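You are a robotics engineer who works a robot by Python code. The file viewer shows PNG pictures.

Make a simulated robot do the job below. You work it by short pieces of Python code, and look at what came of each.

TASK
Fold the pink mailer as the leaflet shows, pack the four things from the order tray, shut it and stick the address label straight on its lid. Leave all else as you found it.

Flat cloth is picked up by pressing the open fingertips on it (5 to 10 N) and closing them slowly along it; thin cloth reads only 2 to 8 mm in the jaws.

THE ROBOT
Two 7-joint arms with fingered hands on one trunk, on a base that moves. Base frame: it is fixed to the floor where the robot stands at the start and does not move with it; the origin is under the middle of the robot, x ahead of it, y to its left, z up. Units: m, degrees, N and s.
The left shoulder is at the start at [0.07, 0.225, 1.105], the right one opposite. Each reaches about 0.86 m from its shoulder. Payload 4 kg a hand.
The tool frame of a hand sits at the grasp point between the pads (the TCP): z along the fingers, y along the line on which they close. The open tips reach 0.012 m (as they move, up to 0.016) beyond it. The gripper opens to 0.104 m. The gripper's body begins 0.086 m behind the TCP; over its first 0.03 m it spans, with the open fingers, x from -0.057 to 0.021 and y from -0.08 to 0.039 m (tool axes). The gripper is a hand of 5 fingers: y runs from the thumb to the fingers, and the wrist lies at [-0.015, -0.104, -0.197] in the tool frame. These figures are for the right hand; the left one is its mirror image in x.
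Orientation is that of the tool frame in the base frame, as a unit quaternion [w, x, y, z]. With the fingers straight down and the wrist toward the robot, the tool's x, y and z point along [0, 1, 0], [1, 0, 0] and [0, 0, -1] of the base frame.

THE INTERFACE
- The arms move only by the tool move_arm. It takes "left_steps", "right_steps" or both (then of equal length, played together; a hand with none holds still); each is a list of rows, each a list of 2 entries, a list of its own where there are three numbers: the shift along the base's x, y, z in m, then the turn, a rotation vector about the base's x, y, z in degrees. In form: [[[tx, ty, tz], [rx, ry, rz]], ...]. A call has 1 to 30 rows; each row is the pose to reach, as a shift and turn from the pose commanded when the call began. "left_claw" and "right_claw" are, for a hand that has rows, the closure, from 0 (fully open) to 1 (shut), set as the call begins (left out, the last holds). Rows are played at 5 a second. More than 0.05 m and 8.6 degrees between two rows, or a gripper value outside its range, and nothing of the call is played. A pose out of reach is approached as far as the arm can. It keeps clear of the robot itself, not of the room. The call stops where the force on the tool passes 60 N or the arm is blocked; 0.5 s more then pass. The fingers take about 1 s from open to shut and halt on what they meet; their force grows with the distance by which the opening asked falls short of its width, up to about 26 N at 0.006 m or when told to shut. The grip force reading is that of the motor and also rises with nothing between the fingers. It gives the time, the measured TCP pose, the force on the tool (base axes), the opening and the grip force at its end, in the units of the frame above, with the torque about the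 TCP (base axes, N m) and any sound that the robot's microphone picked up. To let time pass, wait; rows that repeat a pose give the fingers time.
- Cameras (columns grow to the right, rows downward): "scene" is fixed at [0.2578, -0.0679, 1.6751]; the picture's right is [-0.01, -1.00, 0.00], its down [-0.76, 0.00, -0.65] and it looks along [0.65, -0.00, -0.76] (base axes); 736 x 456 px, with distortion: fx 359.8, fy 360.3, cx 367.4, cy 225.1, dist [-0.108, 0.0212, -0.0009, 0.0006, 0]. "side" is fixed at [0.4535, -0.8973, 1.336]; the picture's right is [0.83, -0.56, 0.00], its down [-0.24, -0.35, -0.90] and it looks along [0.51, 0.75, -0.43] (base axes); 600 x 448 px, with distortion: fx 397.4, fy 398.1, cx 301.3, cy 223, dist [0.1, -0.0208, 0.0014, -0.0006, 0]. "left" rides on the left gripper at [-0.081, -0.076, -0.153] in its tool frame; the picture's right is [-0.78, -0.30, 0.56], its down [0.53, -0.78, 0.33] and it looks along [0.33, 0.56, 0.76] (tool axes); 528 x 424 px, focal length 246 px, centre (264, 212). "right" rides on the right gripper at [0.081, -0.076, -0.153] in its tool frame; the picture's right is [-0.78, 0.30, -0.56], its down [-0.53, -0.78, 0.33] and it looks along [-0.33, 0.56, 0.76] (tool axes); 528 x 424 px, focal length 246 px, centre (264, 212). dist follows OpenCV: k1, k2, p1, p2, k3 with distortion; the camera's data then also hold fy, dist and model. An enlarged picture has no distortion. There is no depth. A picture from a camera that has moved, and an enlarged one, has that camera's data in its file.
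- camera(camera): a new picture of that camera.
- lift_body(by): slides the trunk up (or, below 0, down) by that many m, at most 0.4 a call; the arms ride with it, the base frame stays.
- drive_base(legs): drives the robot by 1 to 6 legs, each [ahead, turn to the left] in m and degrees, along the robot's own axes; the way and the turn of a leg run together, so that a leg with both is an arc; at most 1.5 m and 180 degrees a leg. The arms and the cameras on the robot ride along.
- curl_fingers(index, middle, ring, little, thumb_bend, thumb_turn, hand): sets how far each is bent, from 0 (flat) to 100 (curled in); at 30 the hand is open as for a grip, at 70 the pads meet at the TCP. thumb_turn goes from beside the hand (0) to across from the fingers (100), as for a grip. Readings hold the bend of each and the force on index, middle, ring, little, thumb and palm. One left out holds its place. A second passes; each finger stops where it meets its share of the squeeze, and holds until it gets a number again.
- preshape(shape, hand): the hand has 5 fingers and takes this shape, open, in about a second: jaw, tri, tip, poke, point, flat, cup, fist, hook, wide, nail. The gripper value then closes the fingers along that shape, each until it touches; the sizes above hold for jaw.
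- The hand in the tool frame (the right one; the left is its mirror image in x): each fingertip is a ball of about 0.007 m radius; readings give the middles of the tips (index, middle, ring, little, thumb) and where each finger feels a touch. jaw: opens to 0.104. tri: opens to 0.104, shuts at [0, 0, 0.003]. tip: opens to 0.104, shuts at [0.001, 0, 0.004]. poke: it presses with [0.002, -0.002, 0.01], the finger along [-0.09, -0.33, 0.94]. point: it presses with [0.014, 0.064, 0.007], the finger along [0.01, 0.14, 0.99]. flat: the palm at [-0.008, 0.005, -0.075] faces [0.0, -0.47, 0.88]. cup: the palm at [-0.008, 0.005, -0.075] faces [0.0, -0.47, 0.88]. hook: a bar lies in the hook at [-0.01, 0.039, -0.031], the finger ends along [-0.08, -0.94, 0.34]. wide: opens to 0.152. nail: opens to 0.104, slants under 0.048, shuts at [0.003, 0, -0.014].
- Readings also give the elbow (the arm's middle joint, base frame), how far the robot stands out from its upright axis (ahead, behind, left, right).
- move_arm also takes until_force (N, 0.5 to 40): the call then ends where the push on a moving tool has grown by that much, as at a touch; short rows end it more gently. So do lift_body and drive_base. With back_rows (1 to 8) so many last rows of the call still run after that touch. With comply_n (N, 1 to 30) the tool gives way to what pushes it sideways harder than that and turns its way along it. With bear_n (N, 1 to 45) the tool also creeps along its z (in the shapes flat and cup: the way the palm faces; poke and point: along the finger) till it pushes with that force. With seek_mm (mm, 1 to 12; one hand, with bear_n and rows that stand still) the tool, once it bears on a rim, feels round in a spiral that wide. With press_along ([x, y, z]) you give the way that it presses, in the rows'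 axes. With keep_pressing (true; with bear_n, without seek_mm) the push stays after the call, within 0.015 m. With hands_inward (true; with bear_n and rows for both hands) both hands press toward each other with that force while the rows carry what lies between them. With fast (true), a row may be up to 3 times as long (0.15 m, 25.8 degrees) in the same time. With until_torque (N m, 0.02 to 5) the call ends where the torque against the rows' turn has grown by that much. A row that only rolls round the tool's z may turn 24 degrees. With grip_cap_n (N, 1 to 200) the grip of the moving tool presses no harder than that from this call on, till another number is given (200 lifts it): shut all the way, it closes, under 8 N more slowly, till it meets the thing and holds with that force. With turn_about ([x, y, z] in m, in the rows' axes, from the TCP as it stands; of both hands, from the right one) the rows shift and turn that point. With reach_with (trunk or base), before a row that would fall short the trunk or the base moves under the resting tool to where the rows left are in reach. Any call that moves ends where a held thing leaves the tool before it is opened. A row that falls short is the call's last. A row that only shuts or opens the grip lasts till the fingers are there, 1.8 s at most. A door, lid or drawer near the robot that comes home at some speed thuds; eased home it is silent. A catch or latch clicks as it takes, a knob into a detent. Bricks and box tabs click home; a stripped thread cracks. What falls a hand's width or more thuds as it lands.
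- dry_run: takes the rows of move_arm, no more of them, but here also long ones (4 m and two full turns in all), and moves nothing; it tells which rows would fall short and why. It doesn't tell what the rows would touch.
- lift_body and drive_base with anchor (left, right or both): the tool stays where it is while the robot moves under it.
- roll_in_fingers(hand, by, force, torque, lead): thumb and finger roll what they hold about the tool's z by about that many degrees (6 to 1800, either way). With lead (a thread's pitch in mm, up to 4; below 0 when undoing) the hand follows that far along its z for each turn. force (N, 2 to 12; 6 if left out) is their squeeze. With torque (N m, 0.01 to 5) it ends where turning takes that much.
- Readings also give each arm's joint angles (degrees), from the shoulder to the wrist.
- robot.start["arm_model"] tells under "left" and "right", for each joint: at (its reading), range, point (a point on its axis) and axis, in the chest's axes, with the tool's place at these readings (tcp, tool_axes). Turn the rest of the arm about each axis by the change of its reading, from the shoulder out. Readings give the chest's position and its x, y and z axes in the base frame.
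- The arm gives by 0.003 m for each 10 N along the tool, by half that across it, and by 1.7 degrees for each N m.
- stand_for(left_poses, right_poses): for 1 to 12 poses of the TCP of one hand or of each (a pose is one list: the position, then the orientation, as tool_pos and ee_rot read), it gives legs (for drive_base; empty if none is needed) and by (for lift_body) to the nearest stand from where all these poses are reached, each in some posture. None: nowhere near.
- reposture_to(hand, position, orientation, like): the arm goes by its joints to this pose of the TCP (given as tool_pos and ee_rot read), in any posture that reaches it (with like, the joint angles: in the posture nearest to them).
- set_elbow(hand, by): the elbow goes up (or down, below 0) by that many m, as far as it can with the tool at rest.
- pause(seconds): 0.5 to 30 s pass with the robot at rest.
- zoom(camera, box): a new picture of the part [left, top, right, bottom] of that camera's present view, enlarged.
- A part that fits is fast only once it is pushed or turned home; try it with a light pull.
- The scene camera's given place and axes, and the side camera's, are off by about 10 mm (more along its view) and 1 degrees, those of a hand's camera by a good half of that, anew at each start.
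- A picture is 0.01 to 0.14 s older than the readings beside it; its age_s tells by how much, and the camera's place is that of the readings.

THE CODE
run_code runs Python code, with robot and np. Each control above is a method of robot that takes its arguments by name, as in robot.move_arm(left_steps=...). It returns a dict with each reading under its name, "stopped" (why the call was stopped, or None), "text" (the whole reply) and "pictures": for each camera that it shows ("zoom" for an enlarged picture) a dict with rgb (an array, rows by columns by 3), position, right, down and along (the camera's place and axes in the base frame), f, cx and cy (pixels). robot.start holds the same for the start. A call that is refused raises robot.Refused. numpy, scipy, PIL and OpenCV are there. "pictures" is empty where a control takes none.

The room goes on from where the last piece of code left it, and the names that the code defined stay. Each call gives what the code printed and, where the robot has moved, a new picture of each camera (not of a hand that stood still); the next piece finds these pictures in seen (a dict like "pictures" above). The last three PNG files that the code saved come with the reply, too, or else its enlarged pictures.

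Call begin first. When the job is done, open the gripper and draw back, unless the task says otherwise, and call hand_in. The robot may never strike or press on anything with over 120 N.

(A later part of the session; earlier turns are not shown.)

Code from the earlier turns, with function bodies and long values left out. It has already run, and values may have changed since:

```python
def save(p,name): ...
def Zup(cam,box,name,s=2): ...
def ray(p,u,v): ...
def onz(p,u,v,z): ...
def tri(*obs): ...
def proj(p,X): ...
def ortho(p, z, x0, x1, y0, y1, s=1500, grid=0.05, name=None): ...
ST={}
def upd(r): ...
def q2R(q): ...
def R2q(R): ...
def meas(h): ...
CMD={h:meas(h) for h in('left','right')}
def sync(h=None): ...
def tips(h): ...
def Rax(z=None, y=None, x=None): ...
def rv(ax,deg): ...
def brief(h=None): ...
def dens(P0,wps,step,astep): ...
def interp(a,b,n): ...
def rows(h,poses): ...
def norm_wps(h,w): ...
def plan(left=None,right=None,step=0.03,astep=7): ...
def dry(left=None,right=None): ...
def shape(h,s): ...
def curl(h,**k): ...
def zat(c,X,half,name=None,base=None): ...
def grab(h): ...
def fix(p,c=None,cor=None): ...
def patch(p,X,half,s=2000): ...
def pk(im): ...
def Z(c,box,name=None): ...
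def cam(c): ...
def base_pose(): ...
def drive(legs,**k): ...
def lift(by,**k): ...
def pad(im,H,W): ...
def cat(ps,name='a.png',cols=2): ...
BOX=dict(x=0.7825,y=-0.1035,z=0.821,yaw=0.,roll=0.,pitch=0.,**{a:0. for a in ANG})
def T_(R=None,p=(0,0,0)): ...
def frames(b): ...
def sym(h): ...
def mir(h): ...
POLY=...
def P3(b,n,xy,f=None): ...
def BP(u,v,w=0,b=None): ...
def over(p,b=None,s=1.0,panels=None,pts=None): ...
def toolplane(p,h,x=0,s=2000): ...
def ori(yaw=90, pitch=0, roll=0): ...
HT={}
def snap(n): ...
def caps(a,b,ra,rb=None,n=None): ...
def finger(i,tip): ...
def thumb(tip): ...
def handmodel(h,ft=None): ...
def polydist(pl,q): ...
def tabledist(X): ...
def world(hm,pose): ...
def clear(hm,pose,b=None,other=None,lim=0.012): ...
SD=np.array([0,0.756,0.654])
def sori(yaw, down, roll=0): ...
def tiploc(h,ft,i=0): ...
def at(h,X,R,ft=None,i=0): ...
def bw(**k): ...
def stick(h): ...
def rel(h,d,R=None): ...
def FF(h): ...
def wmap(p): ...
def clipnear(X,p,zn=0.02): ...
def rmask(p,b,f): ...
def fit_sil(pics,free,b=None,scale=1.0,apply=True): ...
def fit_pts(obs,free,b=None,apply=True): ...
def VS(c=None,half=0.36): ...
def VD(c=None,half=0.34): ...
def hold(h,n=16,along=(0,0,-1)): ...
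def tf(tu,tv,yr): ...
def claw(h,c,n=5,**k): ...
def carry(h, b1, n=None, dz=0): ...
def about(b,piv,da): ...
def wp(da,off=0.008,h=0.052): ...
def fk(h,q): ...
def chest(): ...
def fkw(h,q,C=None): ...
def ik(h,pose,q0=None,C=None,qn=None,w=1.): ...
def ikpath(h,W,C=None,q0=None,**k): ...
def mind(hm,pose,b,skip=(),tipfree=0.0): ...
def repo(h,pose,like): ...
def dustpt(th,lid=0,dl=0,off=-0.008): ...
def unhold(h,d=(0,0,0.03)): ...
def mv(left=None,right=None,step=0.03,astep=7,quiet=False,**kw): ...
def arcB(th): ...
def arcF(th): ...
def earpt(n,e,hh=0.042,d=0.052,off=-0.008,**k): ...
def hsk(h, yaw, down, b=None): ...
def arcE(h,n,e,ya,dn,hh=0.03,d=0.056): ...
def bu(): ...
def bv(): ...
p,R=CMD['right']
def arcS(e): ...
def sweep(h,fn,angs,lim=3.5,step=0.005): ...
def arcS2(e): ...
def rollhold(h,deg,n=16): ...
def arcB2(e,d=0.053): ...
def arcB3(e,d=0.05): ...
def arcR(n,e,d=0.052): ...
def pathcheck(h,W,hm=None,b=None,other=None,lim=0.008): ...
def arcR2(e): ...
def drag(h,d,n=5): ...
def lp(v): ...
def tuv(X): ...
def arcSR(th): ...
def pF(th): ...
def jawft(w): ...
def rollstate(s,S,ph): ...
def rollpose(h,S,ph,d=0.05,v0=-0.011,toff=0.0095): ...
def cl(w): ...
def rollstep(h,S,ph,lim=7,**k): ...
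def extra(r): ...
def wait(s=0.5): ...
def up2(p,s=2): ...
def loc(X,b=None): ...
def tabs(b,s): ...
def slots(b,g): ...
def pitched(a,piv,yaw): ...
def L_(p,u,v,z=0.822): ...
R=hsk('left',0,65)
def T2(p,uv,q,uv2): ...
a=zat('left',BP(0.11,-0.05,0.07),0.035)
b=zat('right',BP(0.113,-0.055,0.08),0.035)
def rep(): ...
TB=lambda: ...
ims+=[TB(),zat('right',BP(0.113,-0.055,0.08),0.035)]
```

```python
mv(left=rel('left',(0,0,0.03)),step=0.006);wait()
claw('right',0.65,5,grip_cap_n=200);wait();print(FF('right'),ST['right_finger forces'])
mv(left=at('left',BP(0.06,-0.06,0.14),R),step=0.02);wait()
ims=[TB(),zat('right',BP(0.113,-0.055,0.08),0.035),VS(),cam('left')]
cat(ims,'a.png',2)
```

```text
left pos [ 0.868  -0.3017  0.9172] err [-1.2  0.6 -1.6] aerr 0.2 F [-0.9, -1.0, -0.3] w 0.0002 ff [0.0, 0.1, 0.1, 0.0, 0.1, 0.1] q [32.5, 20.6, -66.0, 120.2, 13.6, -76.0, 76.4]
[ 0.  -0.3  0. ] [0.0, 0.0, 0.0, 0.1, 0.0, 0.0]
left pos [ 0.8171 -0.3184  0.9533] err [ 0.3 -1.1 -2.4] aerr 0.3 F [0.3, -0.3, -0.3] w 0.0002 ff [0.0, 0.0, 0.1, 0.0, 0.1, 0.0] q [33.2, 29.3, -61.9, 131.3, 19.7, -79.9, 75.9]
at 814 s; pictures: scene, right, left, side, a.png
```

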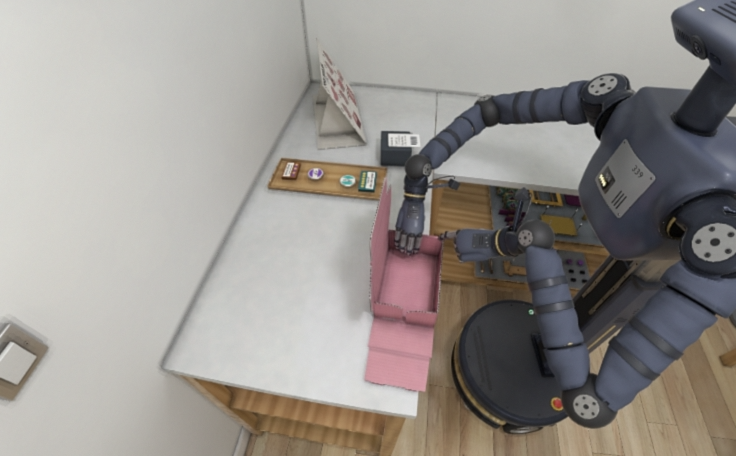

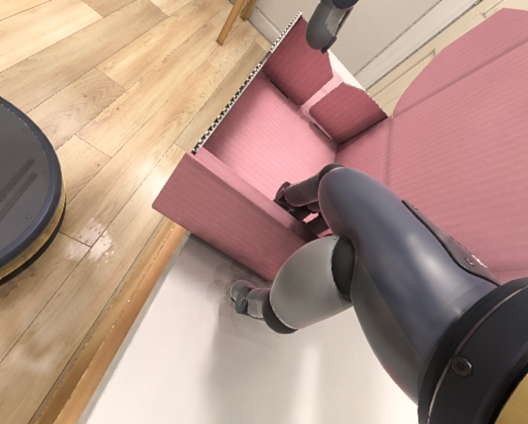

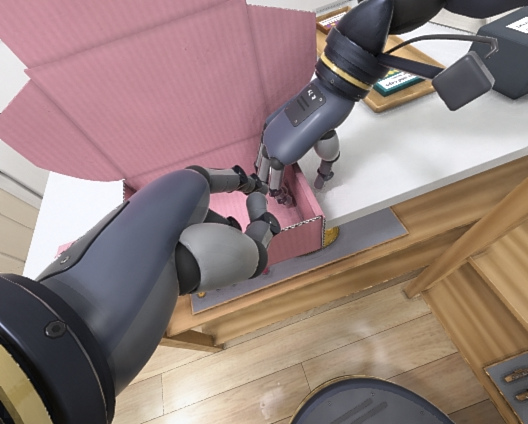

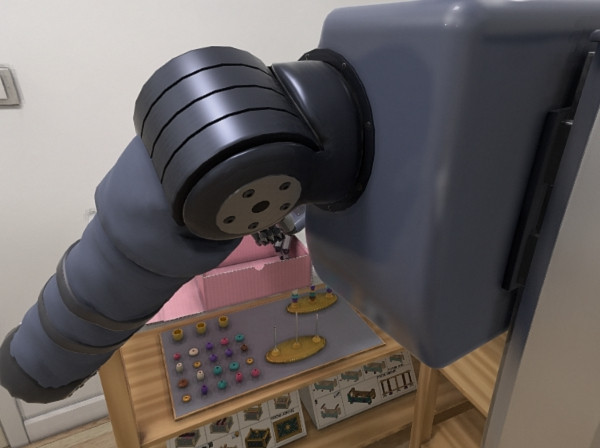

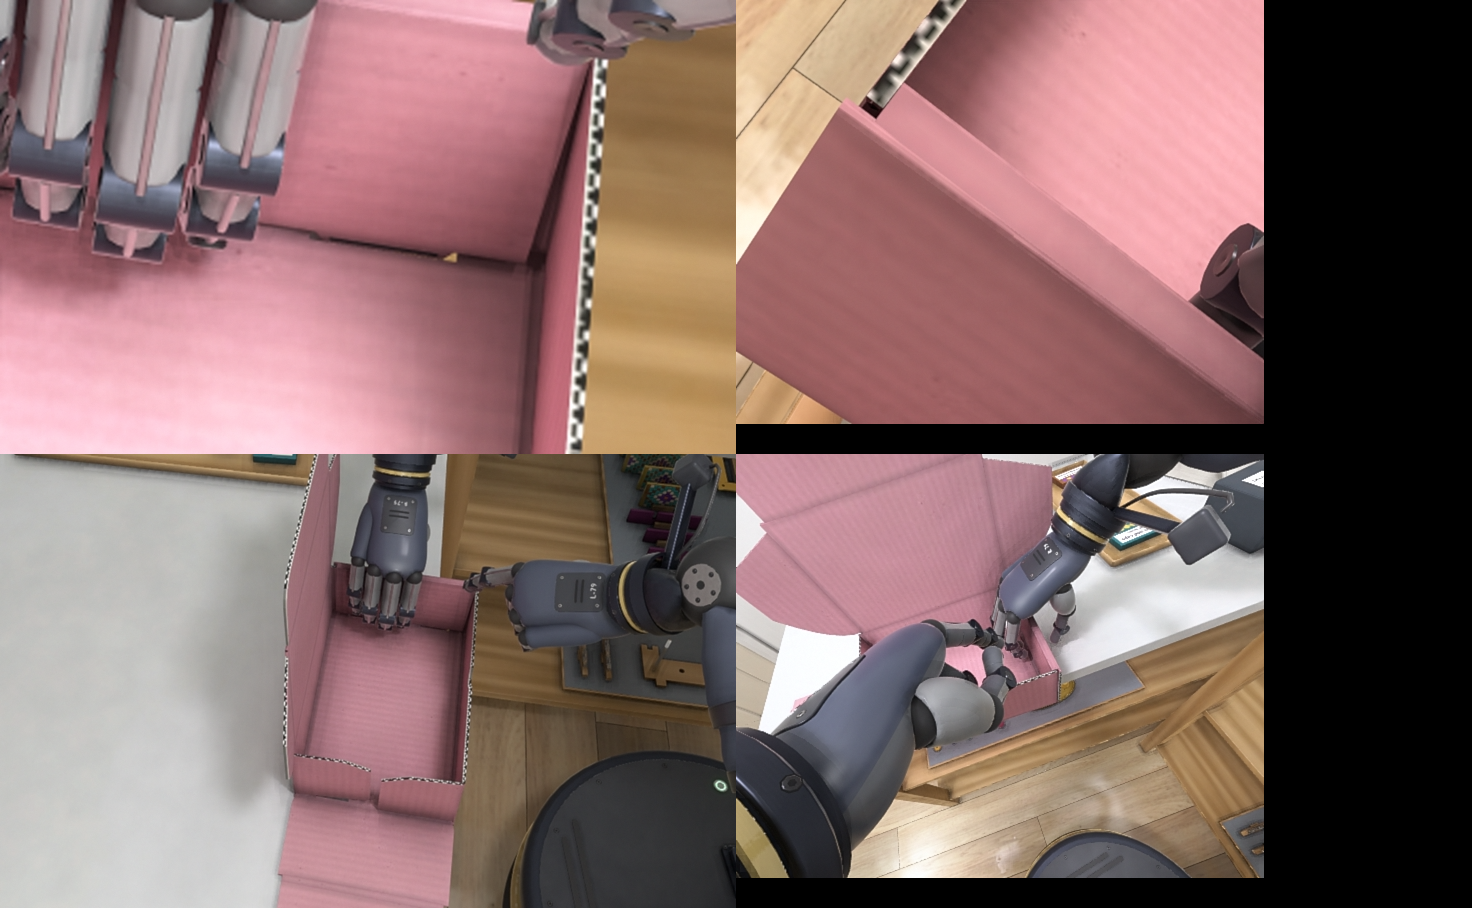

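```python
vs=VS(); l=cam('left'); r_=cam('right')
fit_sil([vs,l,r_],['x','y','yaw','B','Lid','DL','DR','Tuck','F'])
cat([over(vs),over(l),over(r_)],'a.png',2)
```

```text
fit {'x': np.float64(0.7901), 'y': np.float64(-0.1804), 'yaw': -10.6, 'B': 88.2, 'Lid': -0.5, 'DL': 9.5, 'DR': 4.8, 'Tuck': 0.5, 'F': 88.5}
at 814 s; pictures: a.png
```

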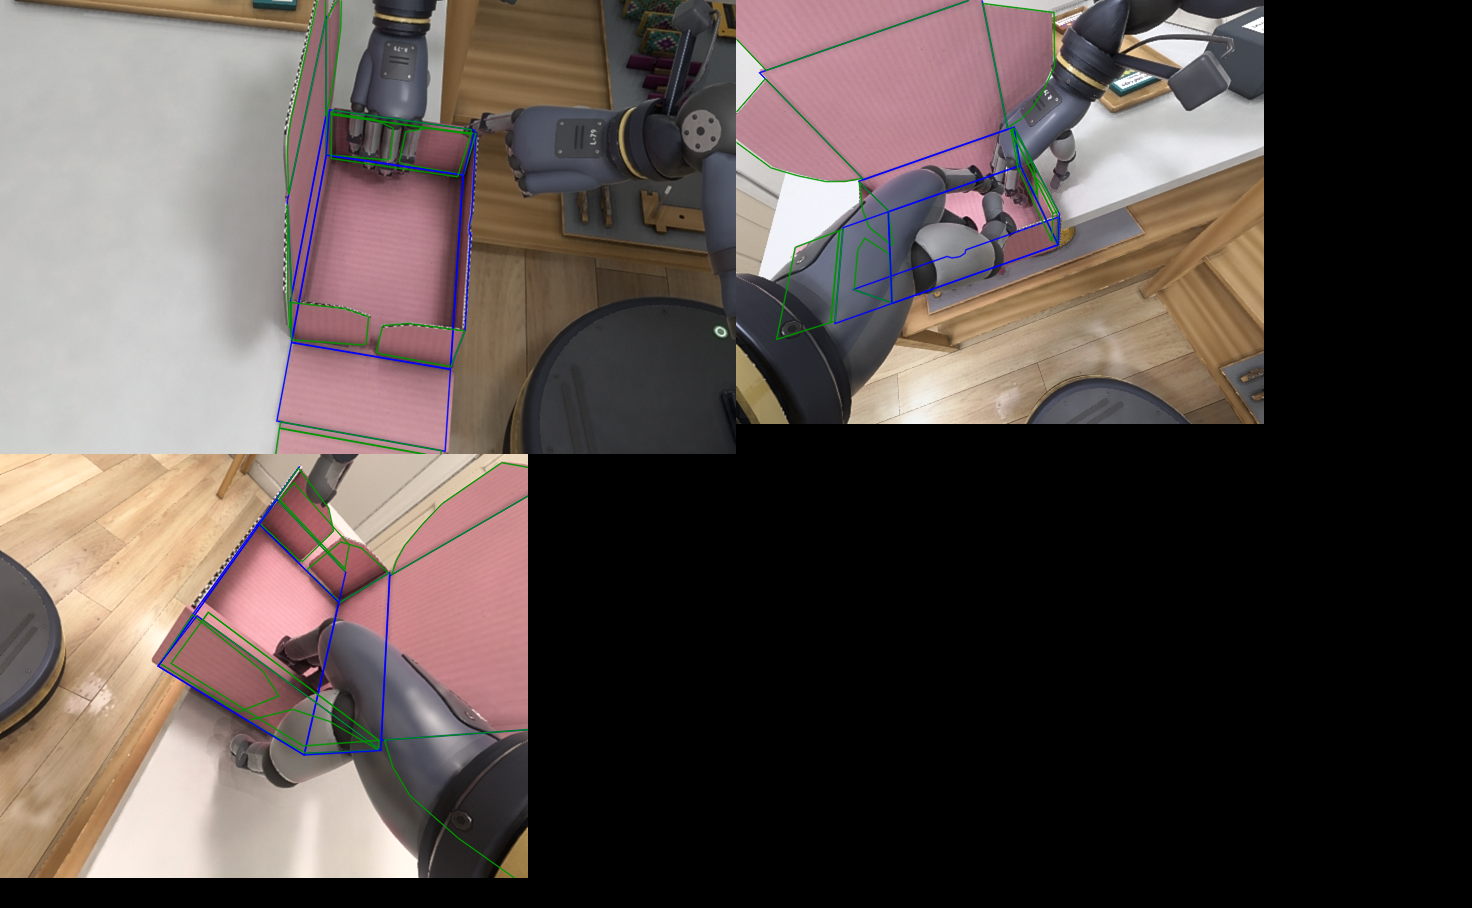

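```python
print(SD, POLY['SL'],POLY['IL'],POLY['Lid'],POLY['rL'])
z1=zat('scene',BP(-0.2,0,0),0.11);z2=zat('scene',BP(-0.08,0,0.03),0.085);z3=zat('right',BP(0.117,-0.07,0.04),0.05)
cat([z1,z2,z3],'a.png',2)
```

```text
[0.    0.756 0.654] [(0.077, 0), (0.077, 0.0795), (-0.077, 0.0795), (-0.077, 0)] [(0.0735, 0), (0.0707, 0.0765), (-0.0707, 0.0765), (-0.0735, 0)] [(0.1075, 0), (0.1075, 0.1485), (-0.1075, 0.1485), (-0.1075, 0)] [(0.0735, 0), (0.0735, 0.006), (-0.0735, 0.006), (-0.0735, 0)]
at 814 s; pictures: a.png
```

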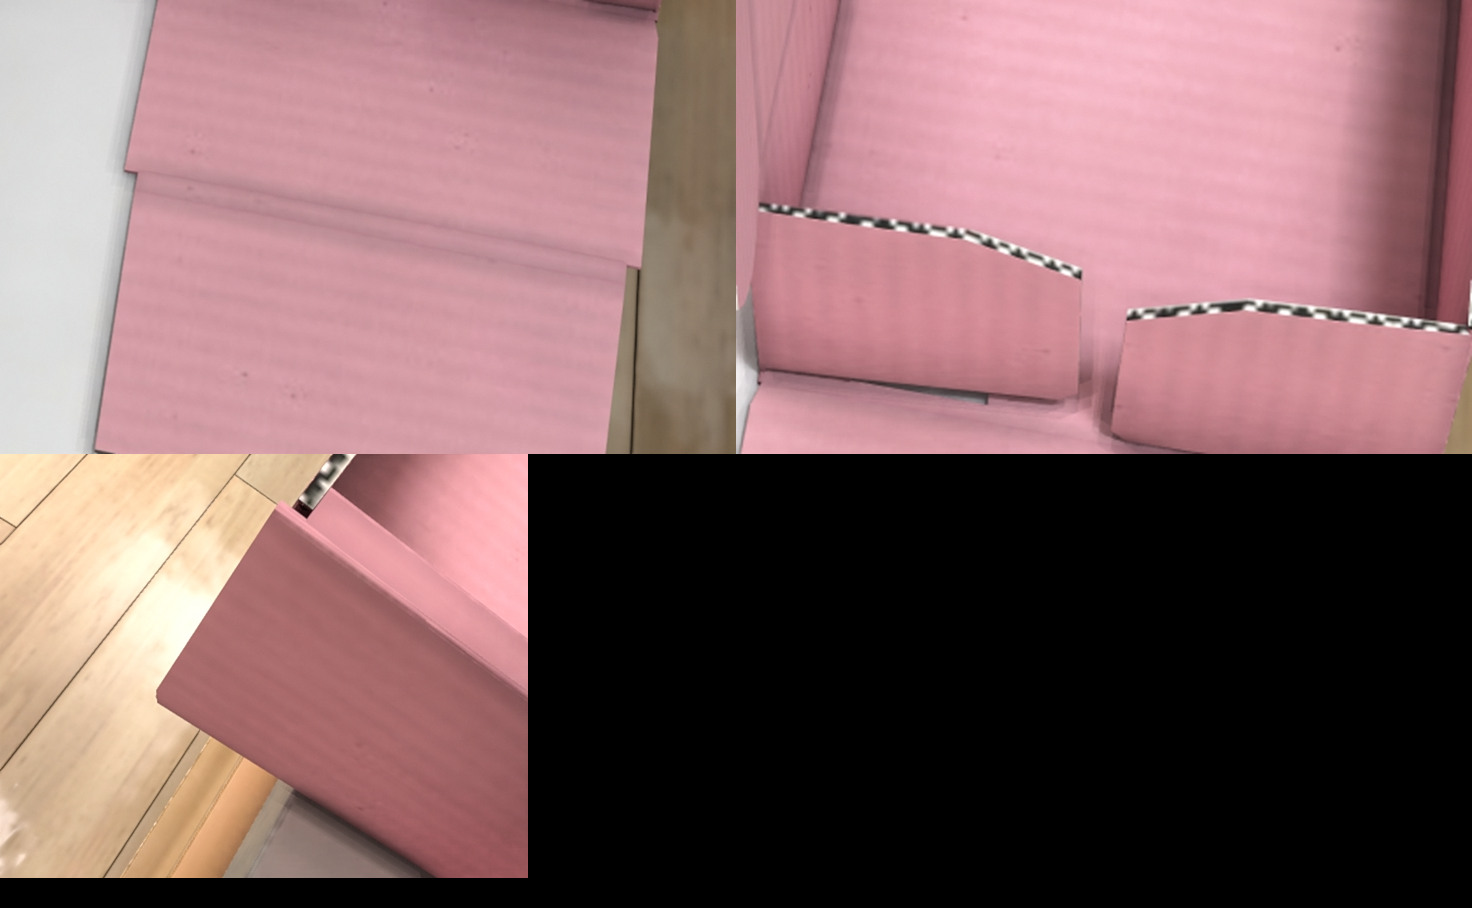

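```python
print(POLY['eBL'],POLY['eFL'])
sB=np.sign(POLY['eBL'][3][0]);sF=np.sign(POLY['eFL'][3][0])
obs=[(z1,'SL',[0.077,0.0795,0.001],(125,170)),(z1,'SL',[-0.077,0.0795,0.001],(641,268)),(z3,'SR',[0.077,0.0,-0.002],(157,698-454)),(z3,'SR',[0.077,0.0795,-0.002],(277,505-454)),
(z2,'eBL',[sB*0.059,0.072],(1081-736,272)),(z2,'eBL',[sB*0.0715,0.05],(963-736,233)),(z2,'eFL',[sF*0.059,0.072],(1127-736,315)),(z2,'eFL',[sF*0.0715,0.05],(1255-736,303))]
BOX.update(F=91.)
fit_pts(obs,['x','y','yaw','eBL','eFL'])
print('tv of centre',tuv(BP(0,0)),'IL front corners',tuv(P3(BOX,'IL',[[-0.0735,0]])[0]),tuv(P3(BOX,'IL',[[-0.0707,0.0765]])[0]))
HR=(BP(0.04,-0.004,0.025),ori(BOX['yaw']+180-14))
hmJ=handmodel('right',jawft(0.02))
W=[rel('right',(0,0,0.095)),(BP(0.04,-0.004,0.125),HR[1]),HR]
W[0]=(W[0][0],CMD['right'][1])
pathcheck('right',W[:1]);pathcheck('right',W,hm=hmJ,lim=0.015);print(dry(right=W))
q=np.array(ST['right_joint angles']);ikpath('right',W,q0=q,qn=q)
```

```text
[(0.0025, 0), (0.0025, 0.068), (0.0055, 0.072), (0.059, 0.072), (0.0715, 0.05), (0.076, 0)] [(-0.0025, 0), (-0.0025, 0.068), (-0.0055, 0.072), (-0.059, 0.072), (-0.0715, 0.05), (-0.076, 0)]
fit {'x': 0.7879, 'y': -0.1843, 'yaw': -11.3, 'eBL': 96.8, 'eFL': 91.8} res mm [ 0.1  0.7 -1.8  0.6 -0.8  0.2  0.4  1.1  0.6 -0.5  4.8  0.8  0.8 -0.6 -4.2  0.4]
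tv of centre [0.3338 0.0461] IL front corners [ 0.1292 -0.0196] [ 0.0528 -0.0139]
right path {'IR': (6.0, 'index', '1/7')}
right path {'DR': (10.0, 'palm', '1/20'), 'eBR': (6.0, 'middle', '1/20'), 'eFR': (4.0, 'index', '1/20'), 'SR': (4.0, 'index', '1/20'), 'IR': (-2.0, 'index', '1/20'), 'base': (13.0, 'middle', '20/20')}
every row is in reach
right fingertips at the last pose, as now bent (base frame): [[0.801, -0.193, 0.843], [0.809, -0.177, 0.843], [0.814, -0.163, 0.848], [0.819, -0.147, 0.86], [0.85, -0.209, 0.844]]
right [ 58.  43. -66.  97. -91.  63. 142.] err 0.0 margin 30 elbow [ 1.23 -0.43  1.13]
right [  43.   25.  -46.  101. -122.   76.  166.] err 0.0 margin 6 elbow [ 1.14 -0.43  1.04]
right [  31.   20.  -43.   92. -129.   68.  154.] err 0.0 margin 18 elbow [ 1.12 -0.47  1.  ]
at 814 s; pictures: scene, side
```

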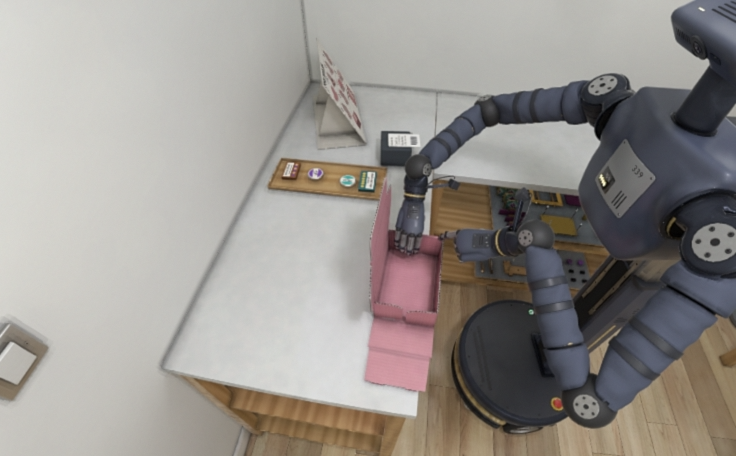

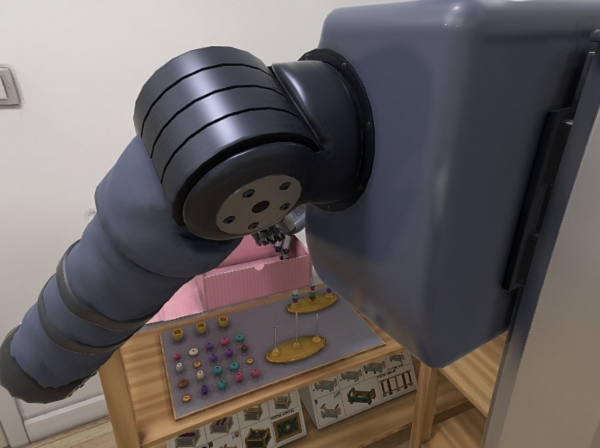

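```python
mv(left=(BP(-0.13,-0.16,0.16),hsk('left',30,65)),step=0.03)
claw('right',1.0,10,grip_cap_n=12);wait();print(FF('right'),ST['right_finger forces'])
p,Rr=CMD['right']
mv(right=(p,rv('z',3)*Rr),astep=1,quiet=True);wait();print(FF('right'),ST['right_finger forces'])
claw('right',0.62,5,grip_cap_n=200);wait()
BOX.update(about(BOX,p,3))
vs=VS();z1=zat('scene',BP(-0.2,0,0),0.11)
cat([over(vs),over(z1)],'a.png',2)
```

```text
>> left hand out of reach, approached as far as the arm can: row 5 (row 5: joint 4 at its end (1 is at the shoulder); short by 0.004 m and 1.0 degrees)
left pos [ 0.6857 -0.3156  0.9699] err [0. 0. 0.] aerr 0.0 F [-0.3, -0.1, 0.6] w 0.0002 ff [0.1, 0.0, 0.1, 0.0, 0.1, 0.0] q [24.6, 49.4, -50.7, 143.7, 18.7, -81.9, 89.3]
Traceback (most recent call last):
  File "code110", line 2, in <module>
    mv(left=(BP(-0.13,-0.16,0.16),hsk('left',30,65)),step=0.03)
    ~~^^^^^^^^^^^^^^^^^^^^^^^^^^^^^^^^^^^^^^^^^^^^^^^^^^^^^^^^^
  File "code38", line 18, in mv
    raise RuntimeError('move ended early')
RuntimeError: move ended early
at 815 s; pictures: scene, left, side
```

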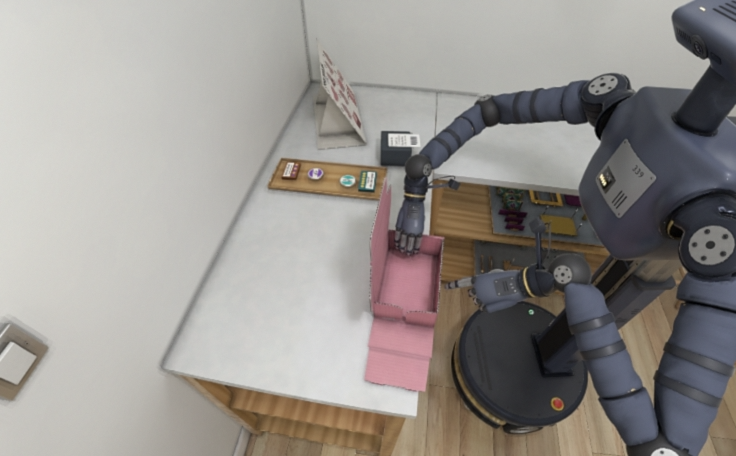

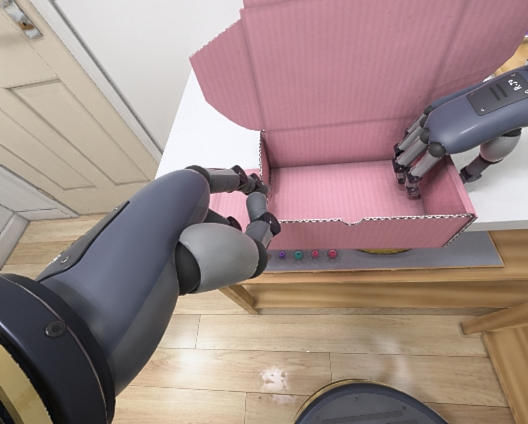

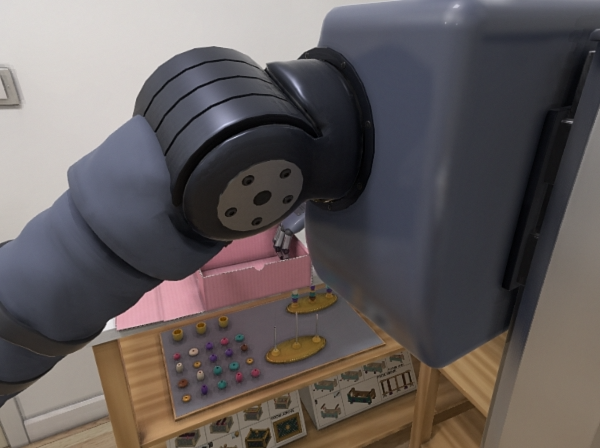

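```python
claw('right',1.0,10,grip_cap_n=12);wait();print(FF('right'),ST['right_finger forces'])
p,Rr=CMD['right']
mv(right=(p,rv('z',3)*Rr),astep=1,quiet=True);wait();print(FF('right'),ST['right_finger forces'])
claw('right',0.62,5,grip_cap_n=200);wait()
BOX.update(about(BOX,p,3))
vs=VS();z1=zat('scene',BP(-0.2,0,0),0.11);l=cam('left')
cat([over(vs),over(z1),over(l)],'a.png',2)
```

```text
[-0.5  0.8 -0.5] [3.9, 3.6, 1.7, 0.0, 9.3, 0.0]
[-0.6 -0.4  0.3] [5.2, 3.4, 1.0, 0.0, 9.6, 0.0]
at 824 s; pictures: scene, side, a.png
```

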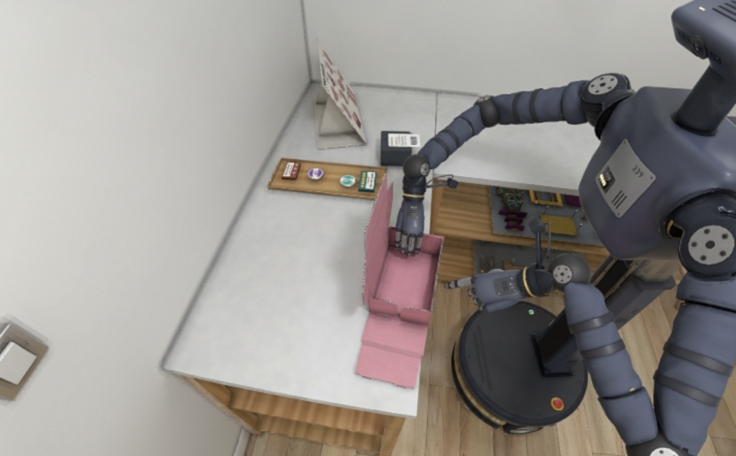

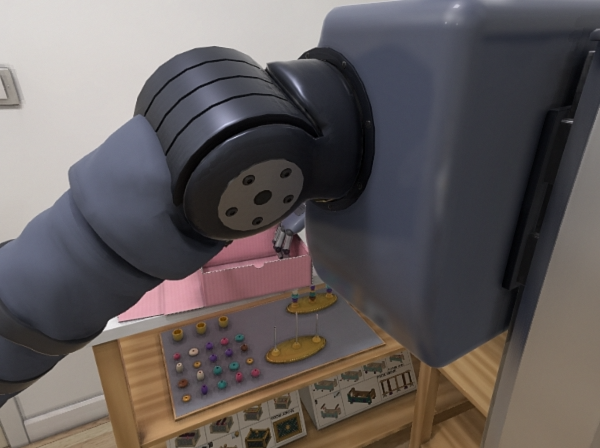

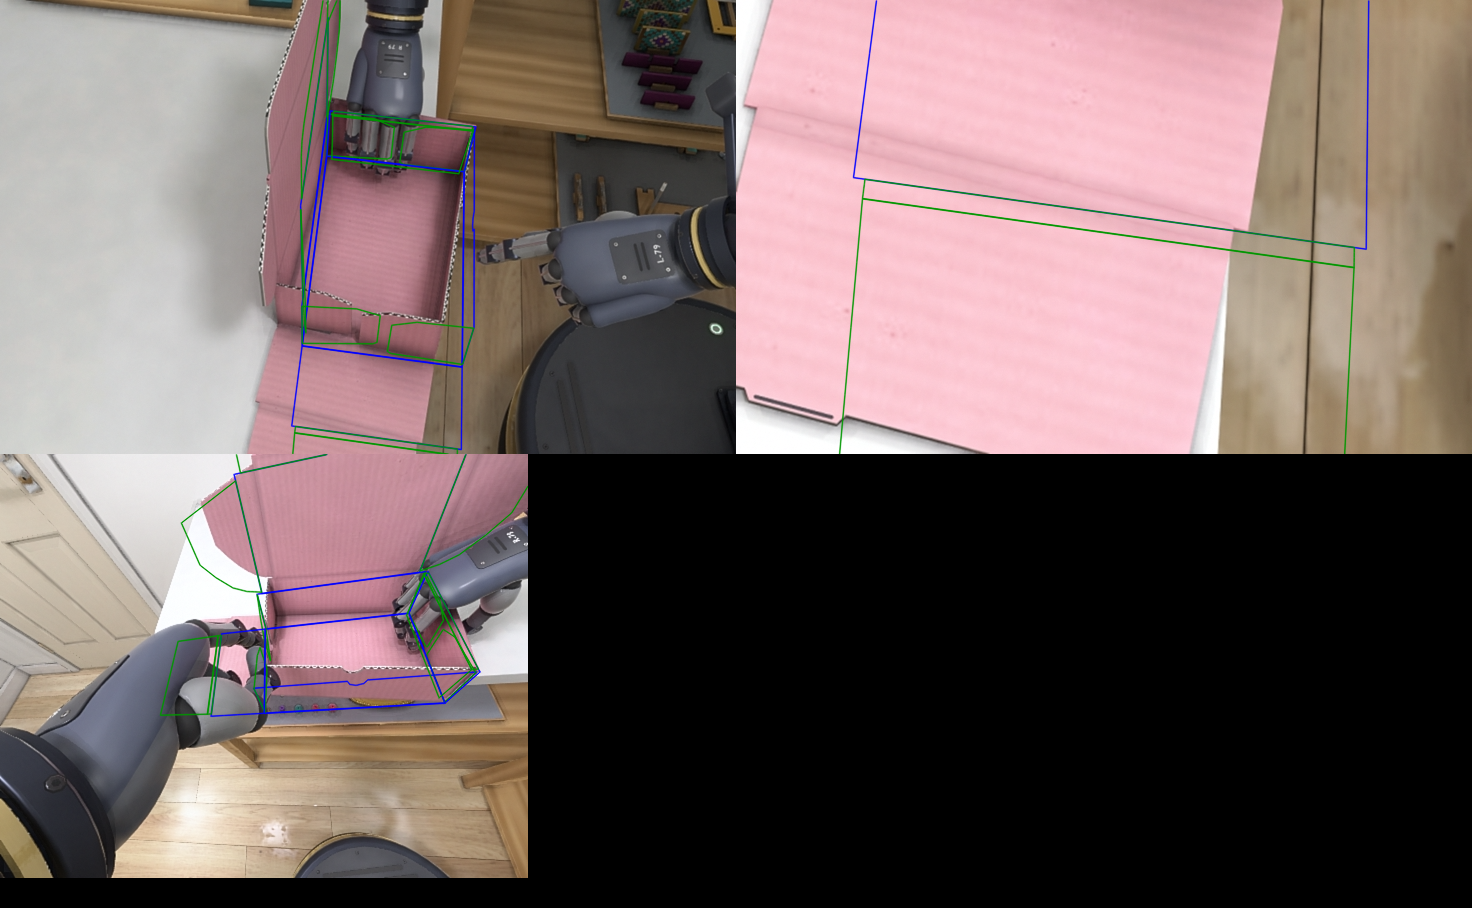

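```python
def fitL():
    z=zat('scene',BP(-0.19,0,0),0.17);vs=VS();fit_sil([z,vs],['x','y','yaw']);return z
BOX.update(about(BOX,p,-7));fitL()
claw('right',1.0,10,grip_cap_n=12);wait();print(FF('right'),ST['right_finger forces']);fitL()
for i in range(3):
    da=np.clip(-8.3-BOX['yaw'],-4,4)
    if abs(da)<0.7:break
    p,Rr=CMD['right']
    mv(right=(p,rv('z',da)*Rr),astep=1,quiet=True);wait();print(da,FF('right'),ST['right_finger forces'],ST['right_joint angles'])
    BOX.update(about(BOX,p,da));z=fitL()
cat([over(z),over(VS())],'a.png',2)
```

```text
fit {'x': 0.7965, 'y': -0.1774, 'yaw': -14.7}
[0.3 0.3 0.7] [6.4, 1.9, 2.7, 0.1, 11.2, 0.0]
fit {'x': 0.7982, 'y': -0.1764, 'yaw': -14.4}
4.0 [0.6 0.3 0.2] [8.2, 1.6, 1.3, 0.1, 11.1, 0.0] [52.2, 39.0, -71.0, 85.9, -88.4, 57.1, 124.8]
fit {'x': 0.7982, 'y': -0.1762, 'yaw': np.float64(-14.3)}
4.0 [-0.1 -0.4  1.3] [9.2, 1.1, 1.0, 0.0, 11.3, 0.0] [52.8, 37.9, -71.0, 84.1, -86.7, 59.7, 120.5]
fit {'x': 0.7969, 'y': -0.1789, 'yaw': np.float64(-11.8)}
3.5244352211903625 [-0.4  0.3  1. ] [9.7, 0.9, 1.6, 0.0, 12.2, 0.0] [53.2, 36.9, -70.8, 82.3, -85.0, 61.9, 115.7]
fit {'x': 0.7964, 'y': -0.1898, 'yaw': np.float64(-7.5)}
at 833 s; pictures: scene, right, side, a.png
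```

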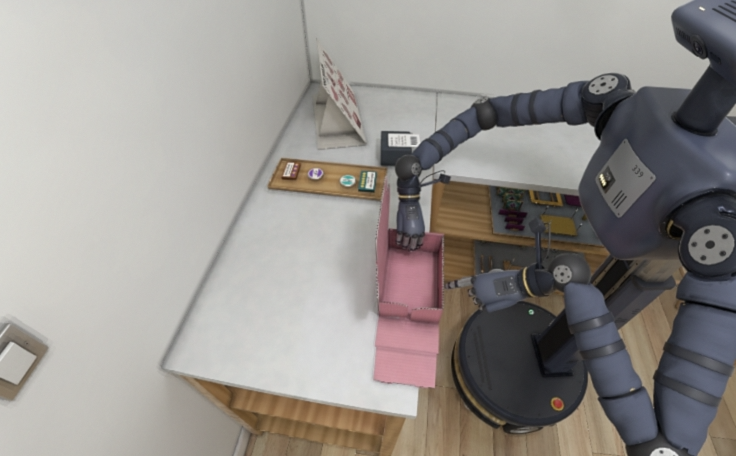

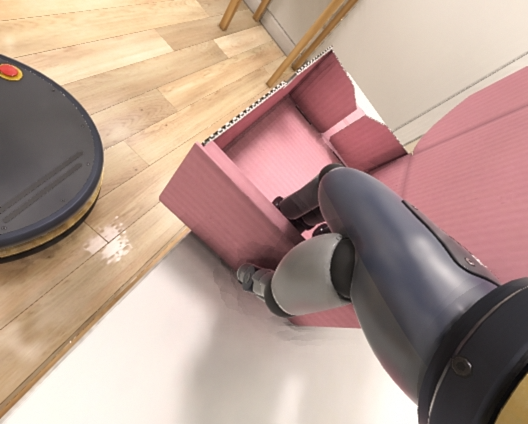

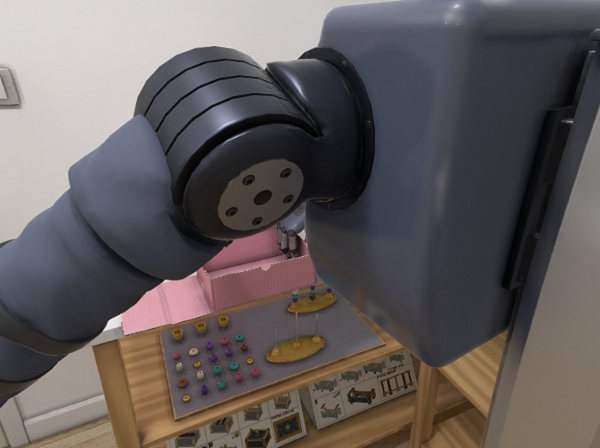

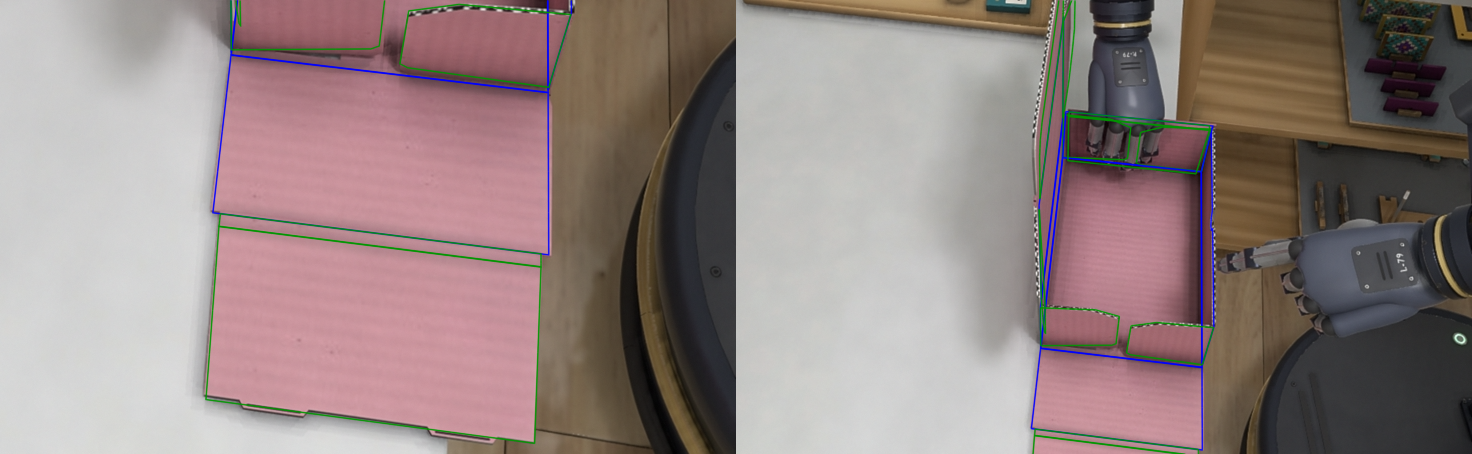

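```python
claw('right',0.62,5,grip_cap_n=200);wait();fitL();print(tuv(BP(0,0)))
p,Rr=CMD['right']
W=[(p+[0,0,0.03],ori(BOX['yaw']+182)),(p+[0,0,0.092]-0.005*bv(),ori(BOX['yaw']+180))]
pathcheck('right',W);mv(right=W,step=0.015)
HR=(BP(0.045,-0.004,0.025),ori(BOX['yaw']+180-14))
W=[(BP(0.045,-0.004,0.11),HR[1]),HR]
pathcheck('right',W,hm=hmJ,lim=0.015,other=(handmodel('left'),CMD['left']))
mv(right=W,right_claw=0.8,step=0.02)
mv(right=rel('right',(0,0,-0.02)),step=0.004,until_force=4)
hold('right');z=fitL()
print(ST['right_finger forces'],loc(meas('right')[0]))
```

```text
fit {'x': 0.7959, 'y': -0.1908, 'yaw': np.float64(-6.4)}
[0.3427 0.0409]
right path {}
right pos [ 0.9074 -0.209   0.9388] err [-0.3 -1.5 -0.2] aerr 0.7 F [-0.2, 0.1, 0.5] w 0.0377 ff [0.1, 0.0, 0.0, 0.0, 0.1, 0.0] q [59.0, 43.7, -68.5, 97.7, -89.5, 61.9, 139.6]
right path {'base': (13.0, 'middle', '11/11')}
right pos [ 0.841  -0.2003  0.8477] err [ 0.9 -0.5  1.7] aerr 0.6 F [-0.4, -0.4, 0.0] w 0.0213 ff [0.1, 0.0, 0.1, 0.0, 0.1, 0.0] q [52.9, 33.5, -75.0, 91.6, -109.0, 48.9, 159.9]
STOPPED stopped in row 5 (right hand): the force on the tool changed by as much as was asked; the commanded pose now l
right pos [ 0.8417 -0.2024  0.8356] err [0. 0. 0.] aerr 0.0 F [0.1, 0.4, 0.9] w 0.021 ff [0.0, 0.0, 0.1, 0.0, 0.8, 0.0] q [51.7, 33.0, -75.2, 90.2, -109.5, 47.8, 158.9]
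right pos [ 0.8368 -0.1995  0.8311] err [0. 0. 0.] aerr 0.0 F [-1.9, 0.0, 12.6] w 0.0208 ff [8.5, 1.9, 0.0, 0.0, 2.6, 0.0] q [51.2, 32.6, -74.9, 89.3, -109.0, 46.8, 157.8]
fit {'x': 0.7954, 'y': -0.1903, 'yaw': np.float64(-6.3)}
[8.5, 1.9, 0.0, 0.0, 2.6, 0.0] [ 0.0422 -0.0046  0.0101]
at 843 s; pictures: scene, right, side, 1009_zoom.png, 1015_zoom.png, 1016_zoom.png
```

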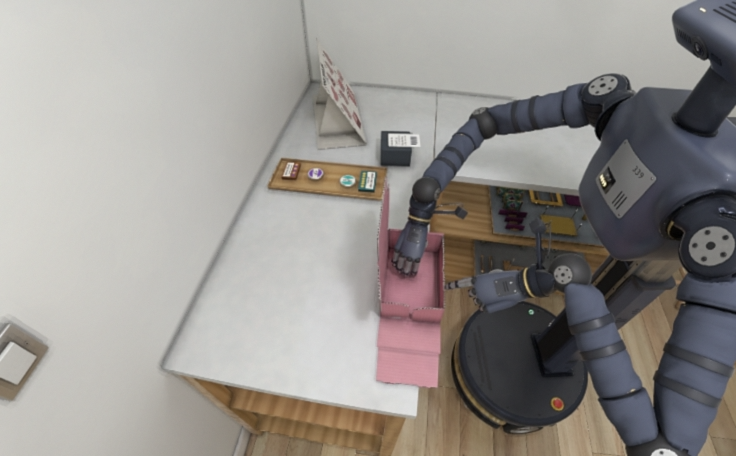

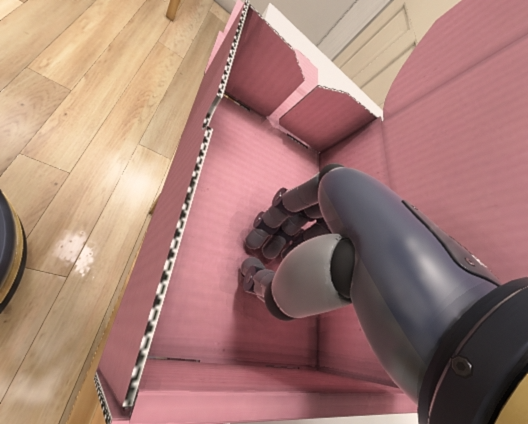

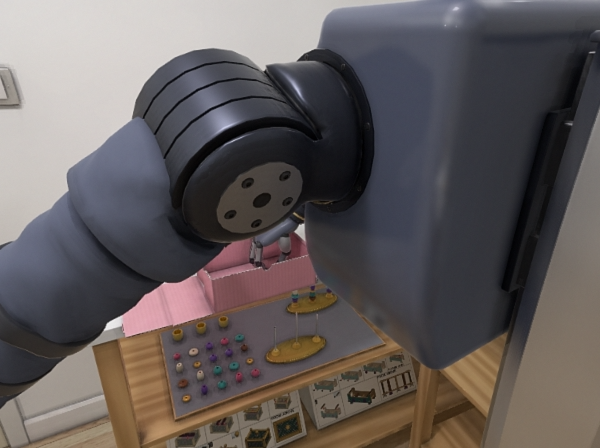

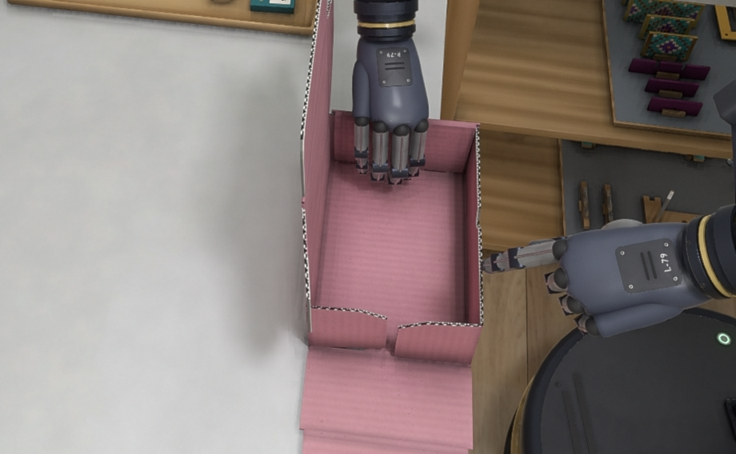

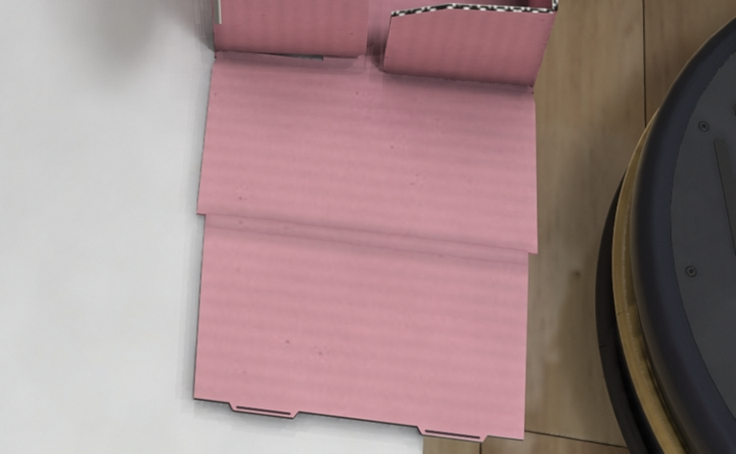

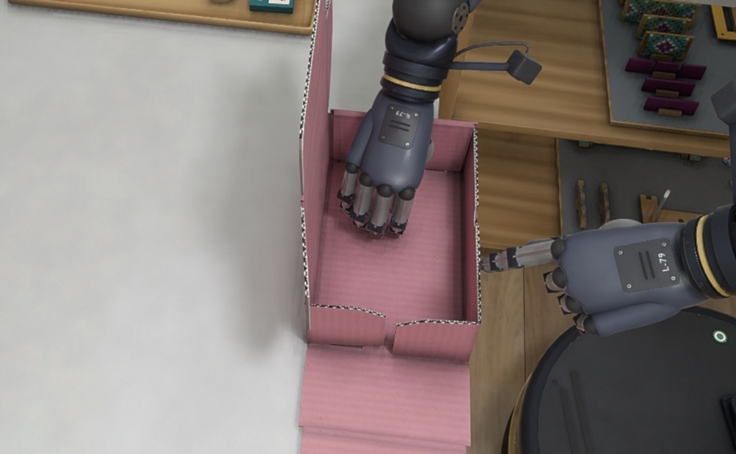

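```python
yw=BOX['yaw'];FT=HT['stick'];hmS=handmodel('left',FT)
def arcSL(th): return at('left',P3(bw(SL=th,rL=np.clip(th,0,5),IL=np.clip(th,0,5)),'IL',[-np.interp(th,[5,25],[0.054,0.047]),0.028,-0.008])[0],sori(yw+np.interp(th,[0,90],[64,78]),np.interp(th,[0,40],[10,18])),FT)
print(POLY['DL'])
Pd=P3(BOX,'DL',[0.09,0.052,0.008])[0];print(loc(Pd))
Rd=sori(yw+85,25)
WD=[at('left',Pd-0.03*bv(),Rd,FT),at('left',Pd+0.04*bv(),Rd,FT)]
q=np.array(ST['left_joint angles'])
Wa=[arcSL(t) for t in (0,20,45,70,90)]
pre=(arcSL(0)[0]-0.045*bv()-[0,0,0.006],arcSL(0)[1])
mid=(pre[0]-0.02*bv()+[0,0,0.1],sori(yw+70,18))
qs=ikpath('left',WD+[WD[0],mid,pre]+Wa,q0=q,qn=q)
print(dry(left=WD+[WD[0],mid,pre]+Wa))
oth=(handmodel('right'),CMD['right'])
pathcheck('left',WD[:1]+[mid,pre,(arcSL(0)[0]-[0,0,0.006],arcSL(0)[1])],hm=hmS,other=oth,lim=0.02)
for t in (0,10,30,50,70,90): print(t,clear(hmS,arcSL(t),bw(SL=t,rL=min(t,5),IL=min(t,5)),oth,0.015))
```

```text
[(0.0025, 0), (0.01, 0.0205), (0.0215, 0.038), (0.044, 0.0555), (0.0665, 0.0685), (0.119, 0.0685), (0.143, 0)]
[-0.1575  0.0664  0.168 ]
left [ 25.  53. -49. 129.  11. -64.  56.] err 0.0 margin 15 elbow [ 0.31 -0.54  1.07]
left [ 32.  46. -48. 116.  17. -61.  49.] err 0.0 margin 28 elbow [ 0.34 -0.5   1.06]
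left [ 25.  53. -49. 129.  11. -64.  56.] err 0.0 margin 15 elbow [ 0.31 -0.54  1.07]
left [  3.  82. -62. 121. -64. -26. 124.] err 0.0 margin 23 elbow [ 0.24 -0.62  1.19]
left [  17.   66.  -83.   93. -106.  -35.  161.] err 0.0 margin 11 elbow [ 0.27 -0.59  1.11]
left [  34.   64.  -98.   90. -100.  -35.  162.] err 0.0 margin 10 elbow [ 0.28 -0.55  1.12]
left [ 25.  71. -82. 104. -80. -24. 140.] err 0.0 margin 32 elbow [ 0.26 -0.58  1.14]
left [ 15.  73. -66. 119. -36. -25.  97.] err 0.0 margin 25 elbow [ 0.26 -0.6   1.15]
left [ 11.  67. -59. 128. -22. -38.  80.] err 0.0 margin 16 elbow [ 0.27 -0.6   1.12]
left [ 10.  58. -59. 131. -20. -50.  73.] err 0.0 margin 13 elbow [ 0.29 -0.59  1.07]
every row is in reach
left fingertips at the last pose, as now bent (base frame): [[0.666, -0.244, 0.901], [0.617, -0.319, 0.926], [0.601, -0.32, 0.931], [0.589, -0.317, 0.934], [0.658, -0.284, 0.913]]
left path {'IL': (-5.0, 'index', '32/32'), 'table': (17.0, 'index', '32/32')}
0 {'IL': 'index -9'}
10 {'IL': 'index -8'}
30 {'IL': 'index -6'}
50 {'IL': 'index -2'}
70 {'IL': 'index -0'}
90 {'IL': 'index -0'}
at 843 s; pictures: scene, side
```

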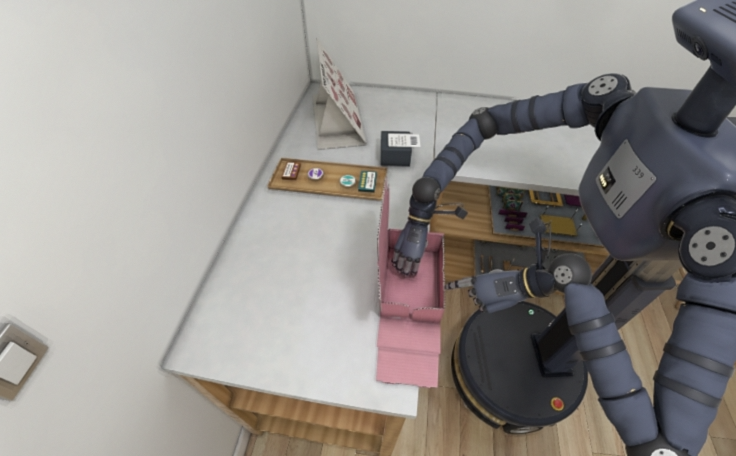

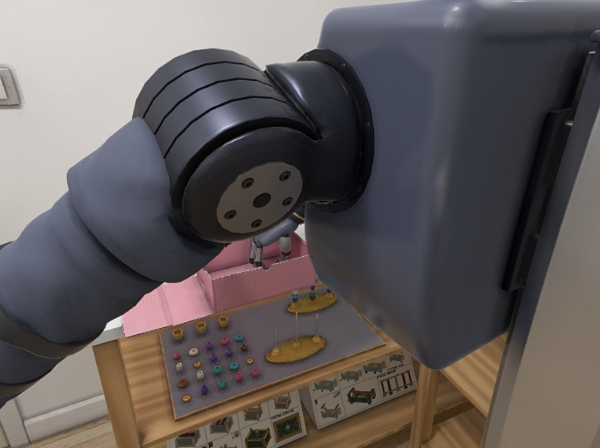

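```python
claw('left',0.8,2,grip_cap_n=200) if False else None
mv(left=(CMD['left'][0]+0.03*bv()+[0,0,0.02],CMD['left'][1]),quiet=True,grip_cap_n=200)
stick('left');print(ST['left_fingertips'][0])
pathcheck('left',WD[:1],other=oth,lim=0.02)
mv(left=WD[0],step=0.025)
for s in (0.0,0.015,0.03,0.045):
    mv(left=at('left',Pd+s*bv(),Rd,FT),step=0.01,quiet=True);wait();print(s,FF('left'),ST['left_finger forces'][0],FF('right'))
a=VS()
mv(left=WD[0],step=0.012);wait()
vs=VS();l=cam('left');r_=cam('right')
fit_sil([vs,l,r_],['Lid','DL','DR','Tuck'])
cat([a,over(vs),over(l),over(r_)],'a.png',2)
```

```text
[-0.0115, 0.0961, -0.0243]
left path {}
left pos [ 0.6143 -0.2183  0.9402] err [0.2 0.5 0.3] aerr 0.5 F [0.6, 0.2, 0.4] w 0.0508 ff [0.1, 0.1, 0.1, 0.0, 0.1, 0.0] q [30.7, 55.8, -55.8, 128.7, 10.9, -63.1, 60.9]
0.0 [0.8 0.2 1.2] 0.0 [ 0.6 -0.6 15.8]
0.015 [-0.3 -0.9 -0.1] 0.5 [ 0.1 -1.9 15.6]
0.03 [-0.6 -0.8  0.8] 1.1 [ 0.8 -0.4 15.9]
0.045 [-1.  -1.2  0.5] 1.3 [-0.2 -1.7 14.5]
left pos [ 0.6131 -0.2185  0.9404] err [-1.   0.3  0.5] aerr 0.3 F [-0.1, 0.4, 0.4] w 0.0504 ff [0.1, 0.0, 0.1, 0.1, 0.1, 0.0] q [31.3, 56.1, -56.5, 128.6, 10.8, -62.9, 61.5]
fit {'Lid': -8.5, 'DL': -2.0, 'DR': 4.2, 'Tuck': 8.0}
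at 858 s; pictures: scene, left, side, a.png
```

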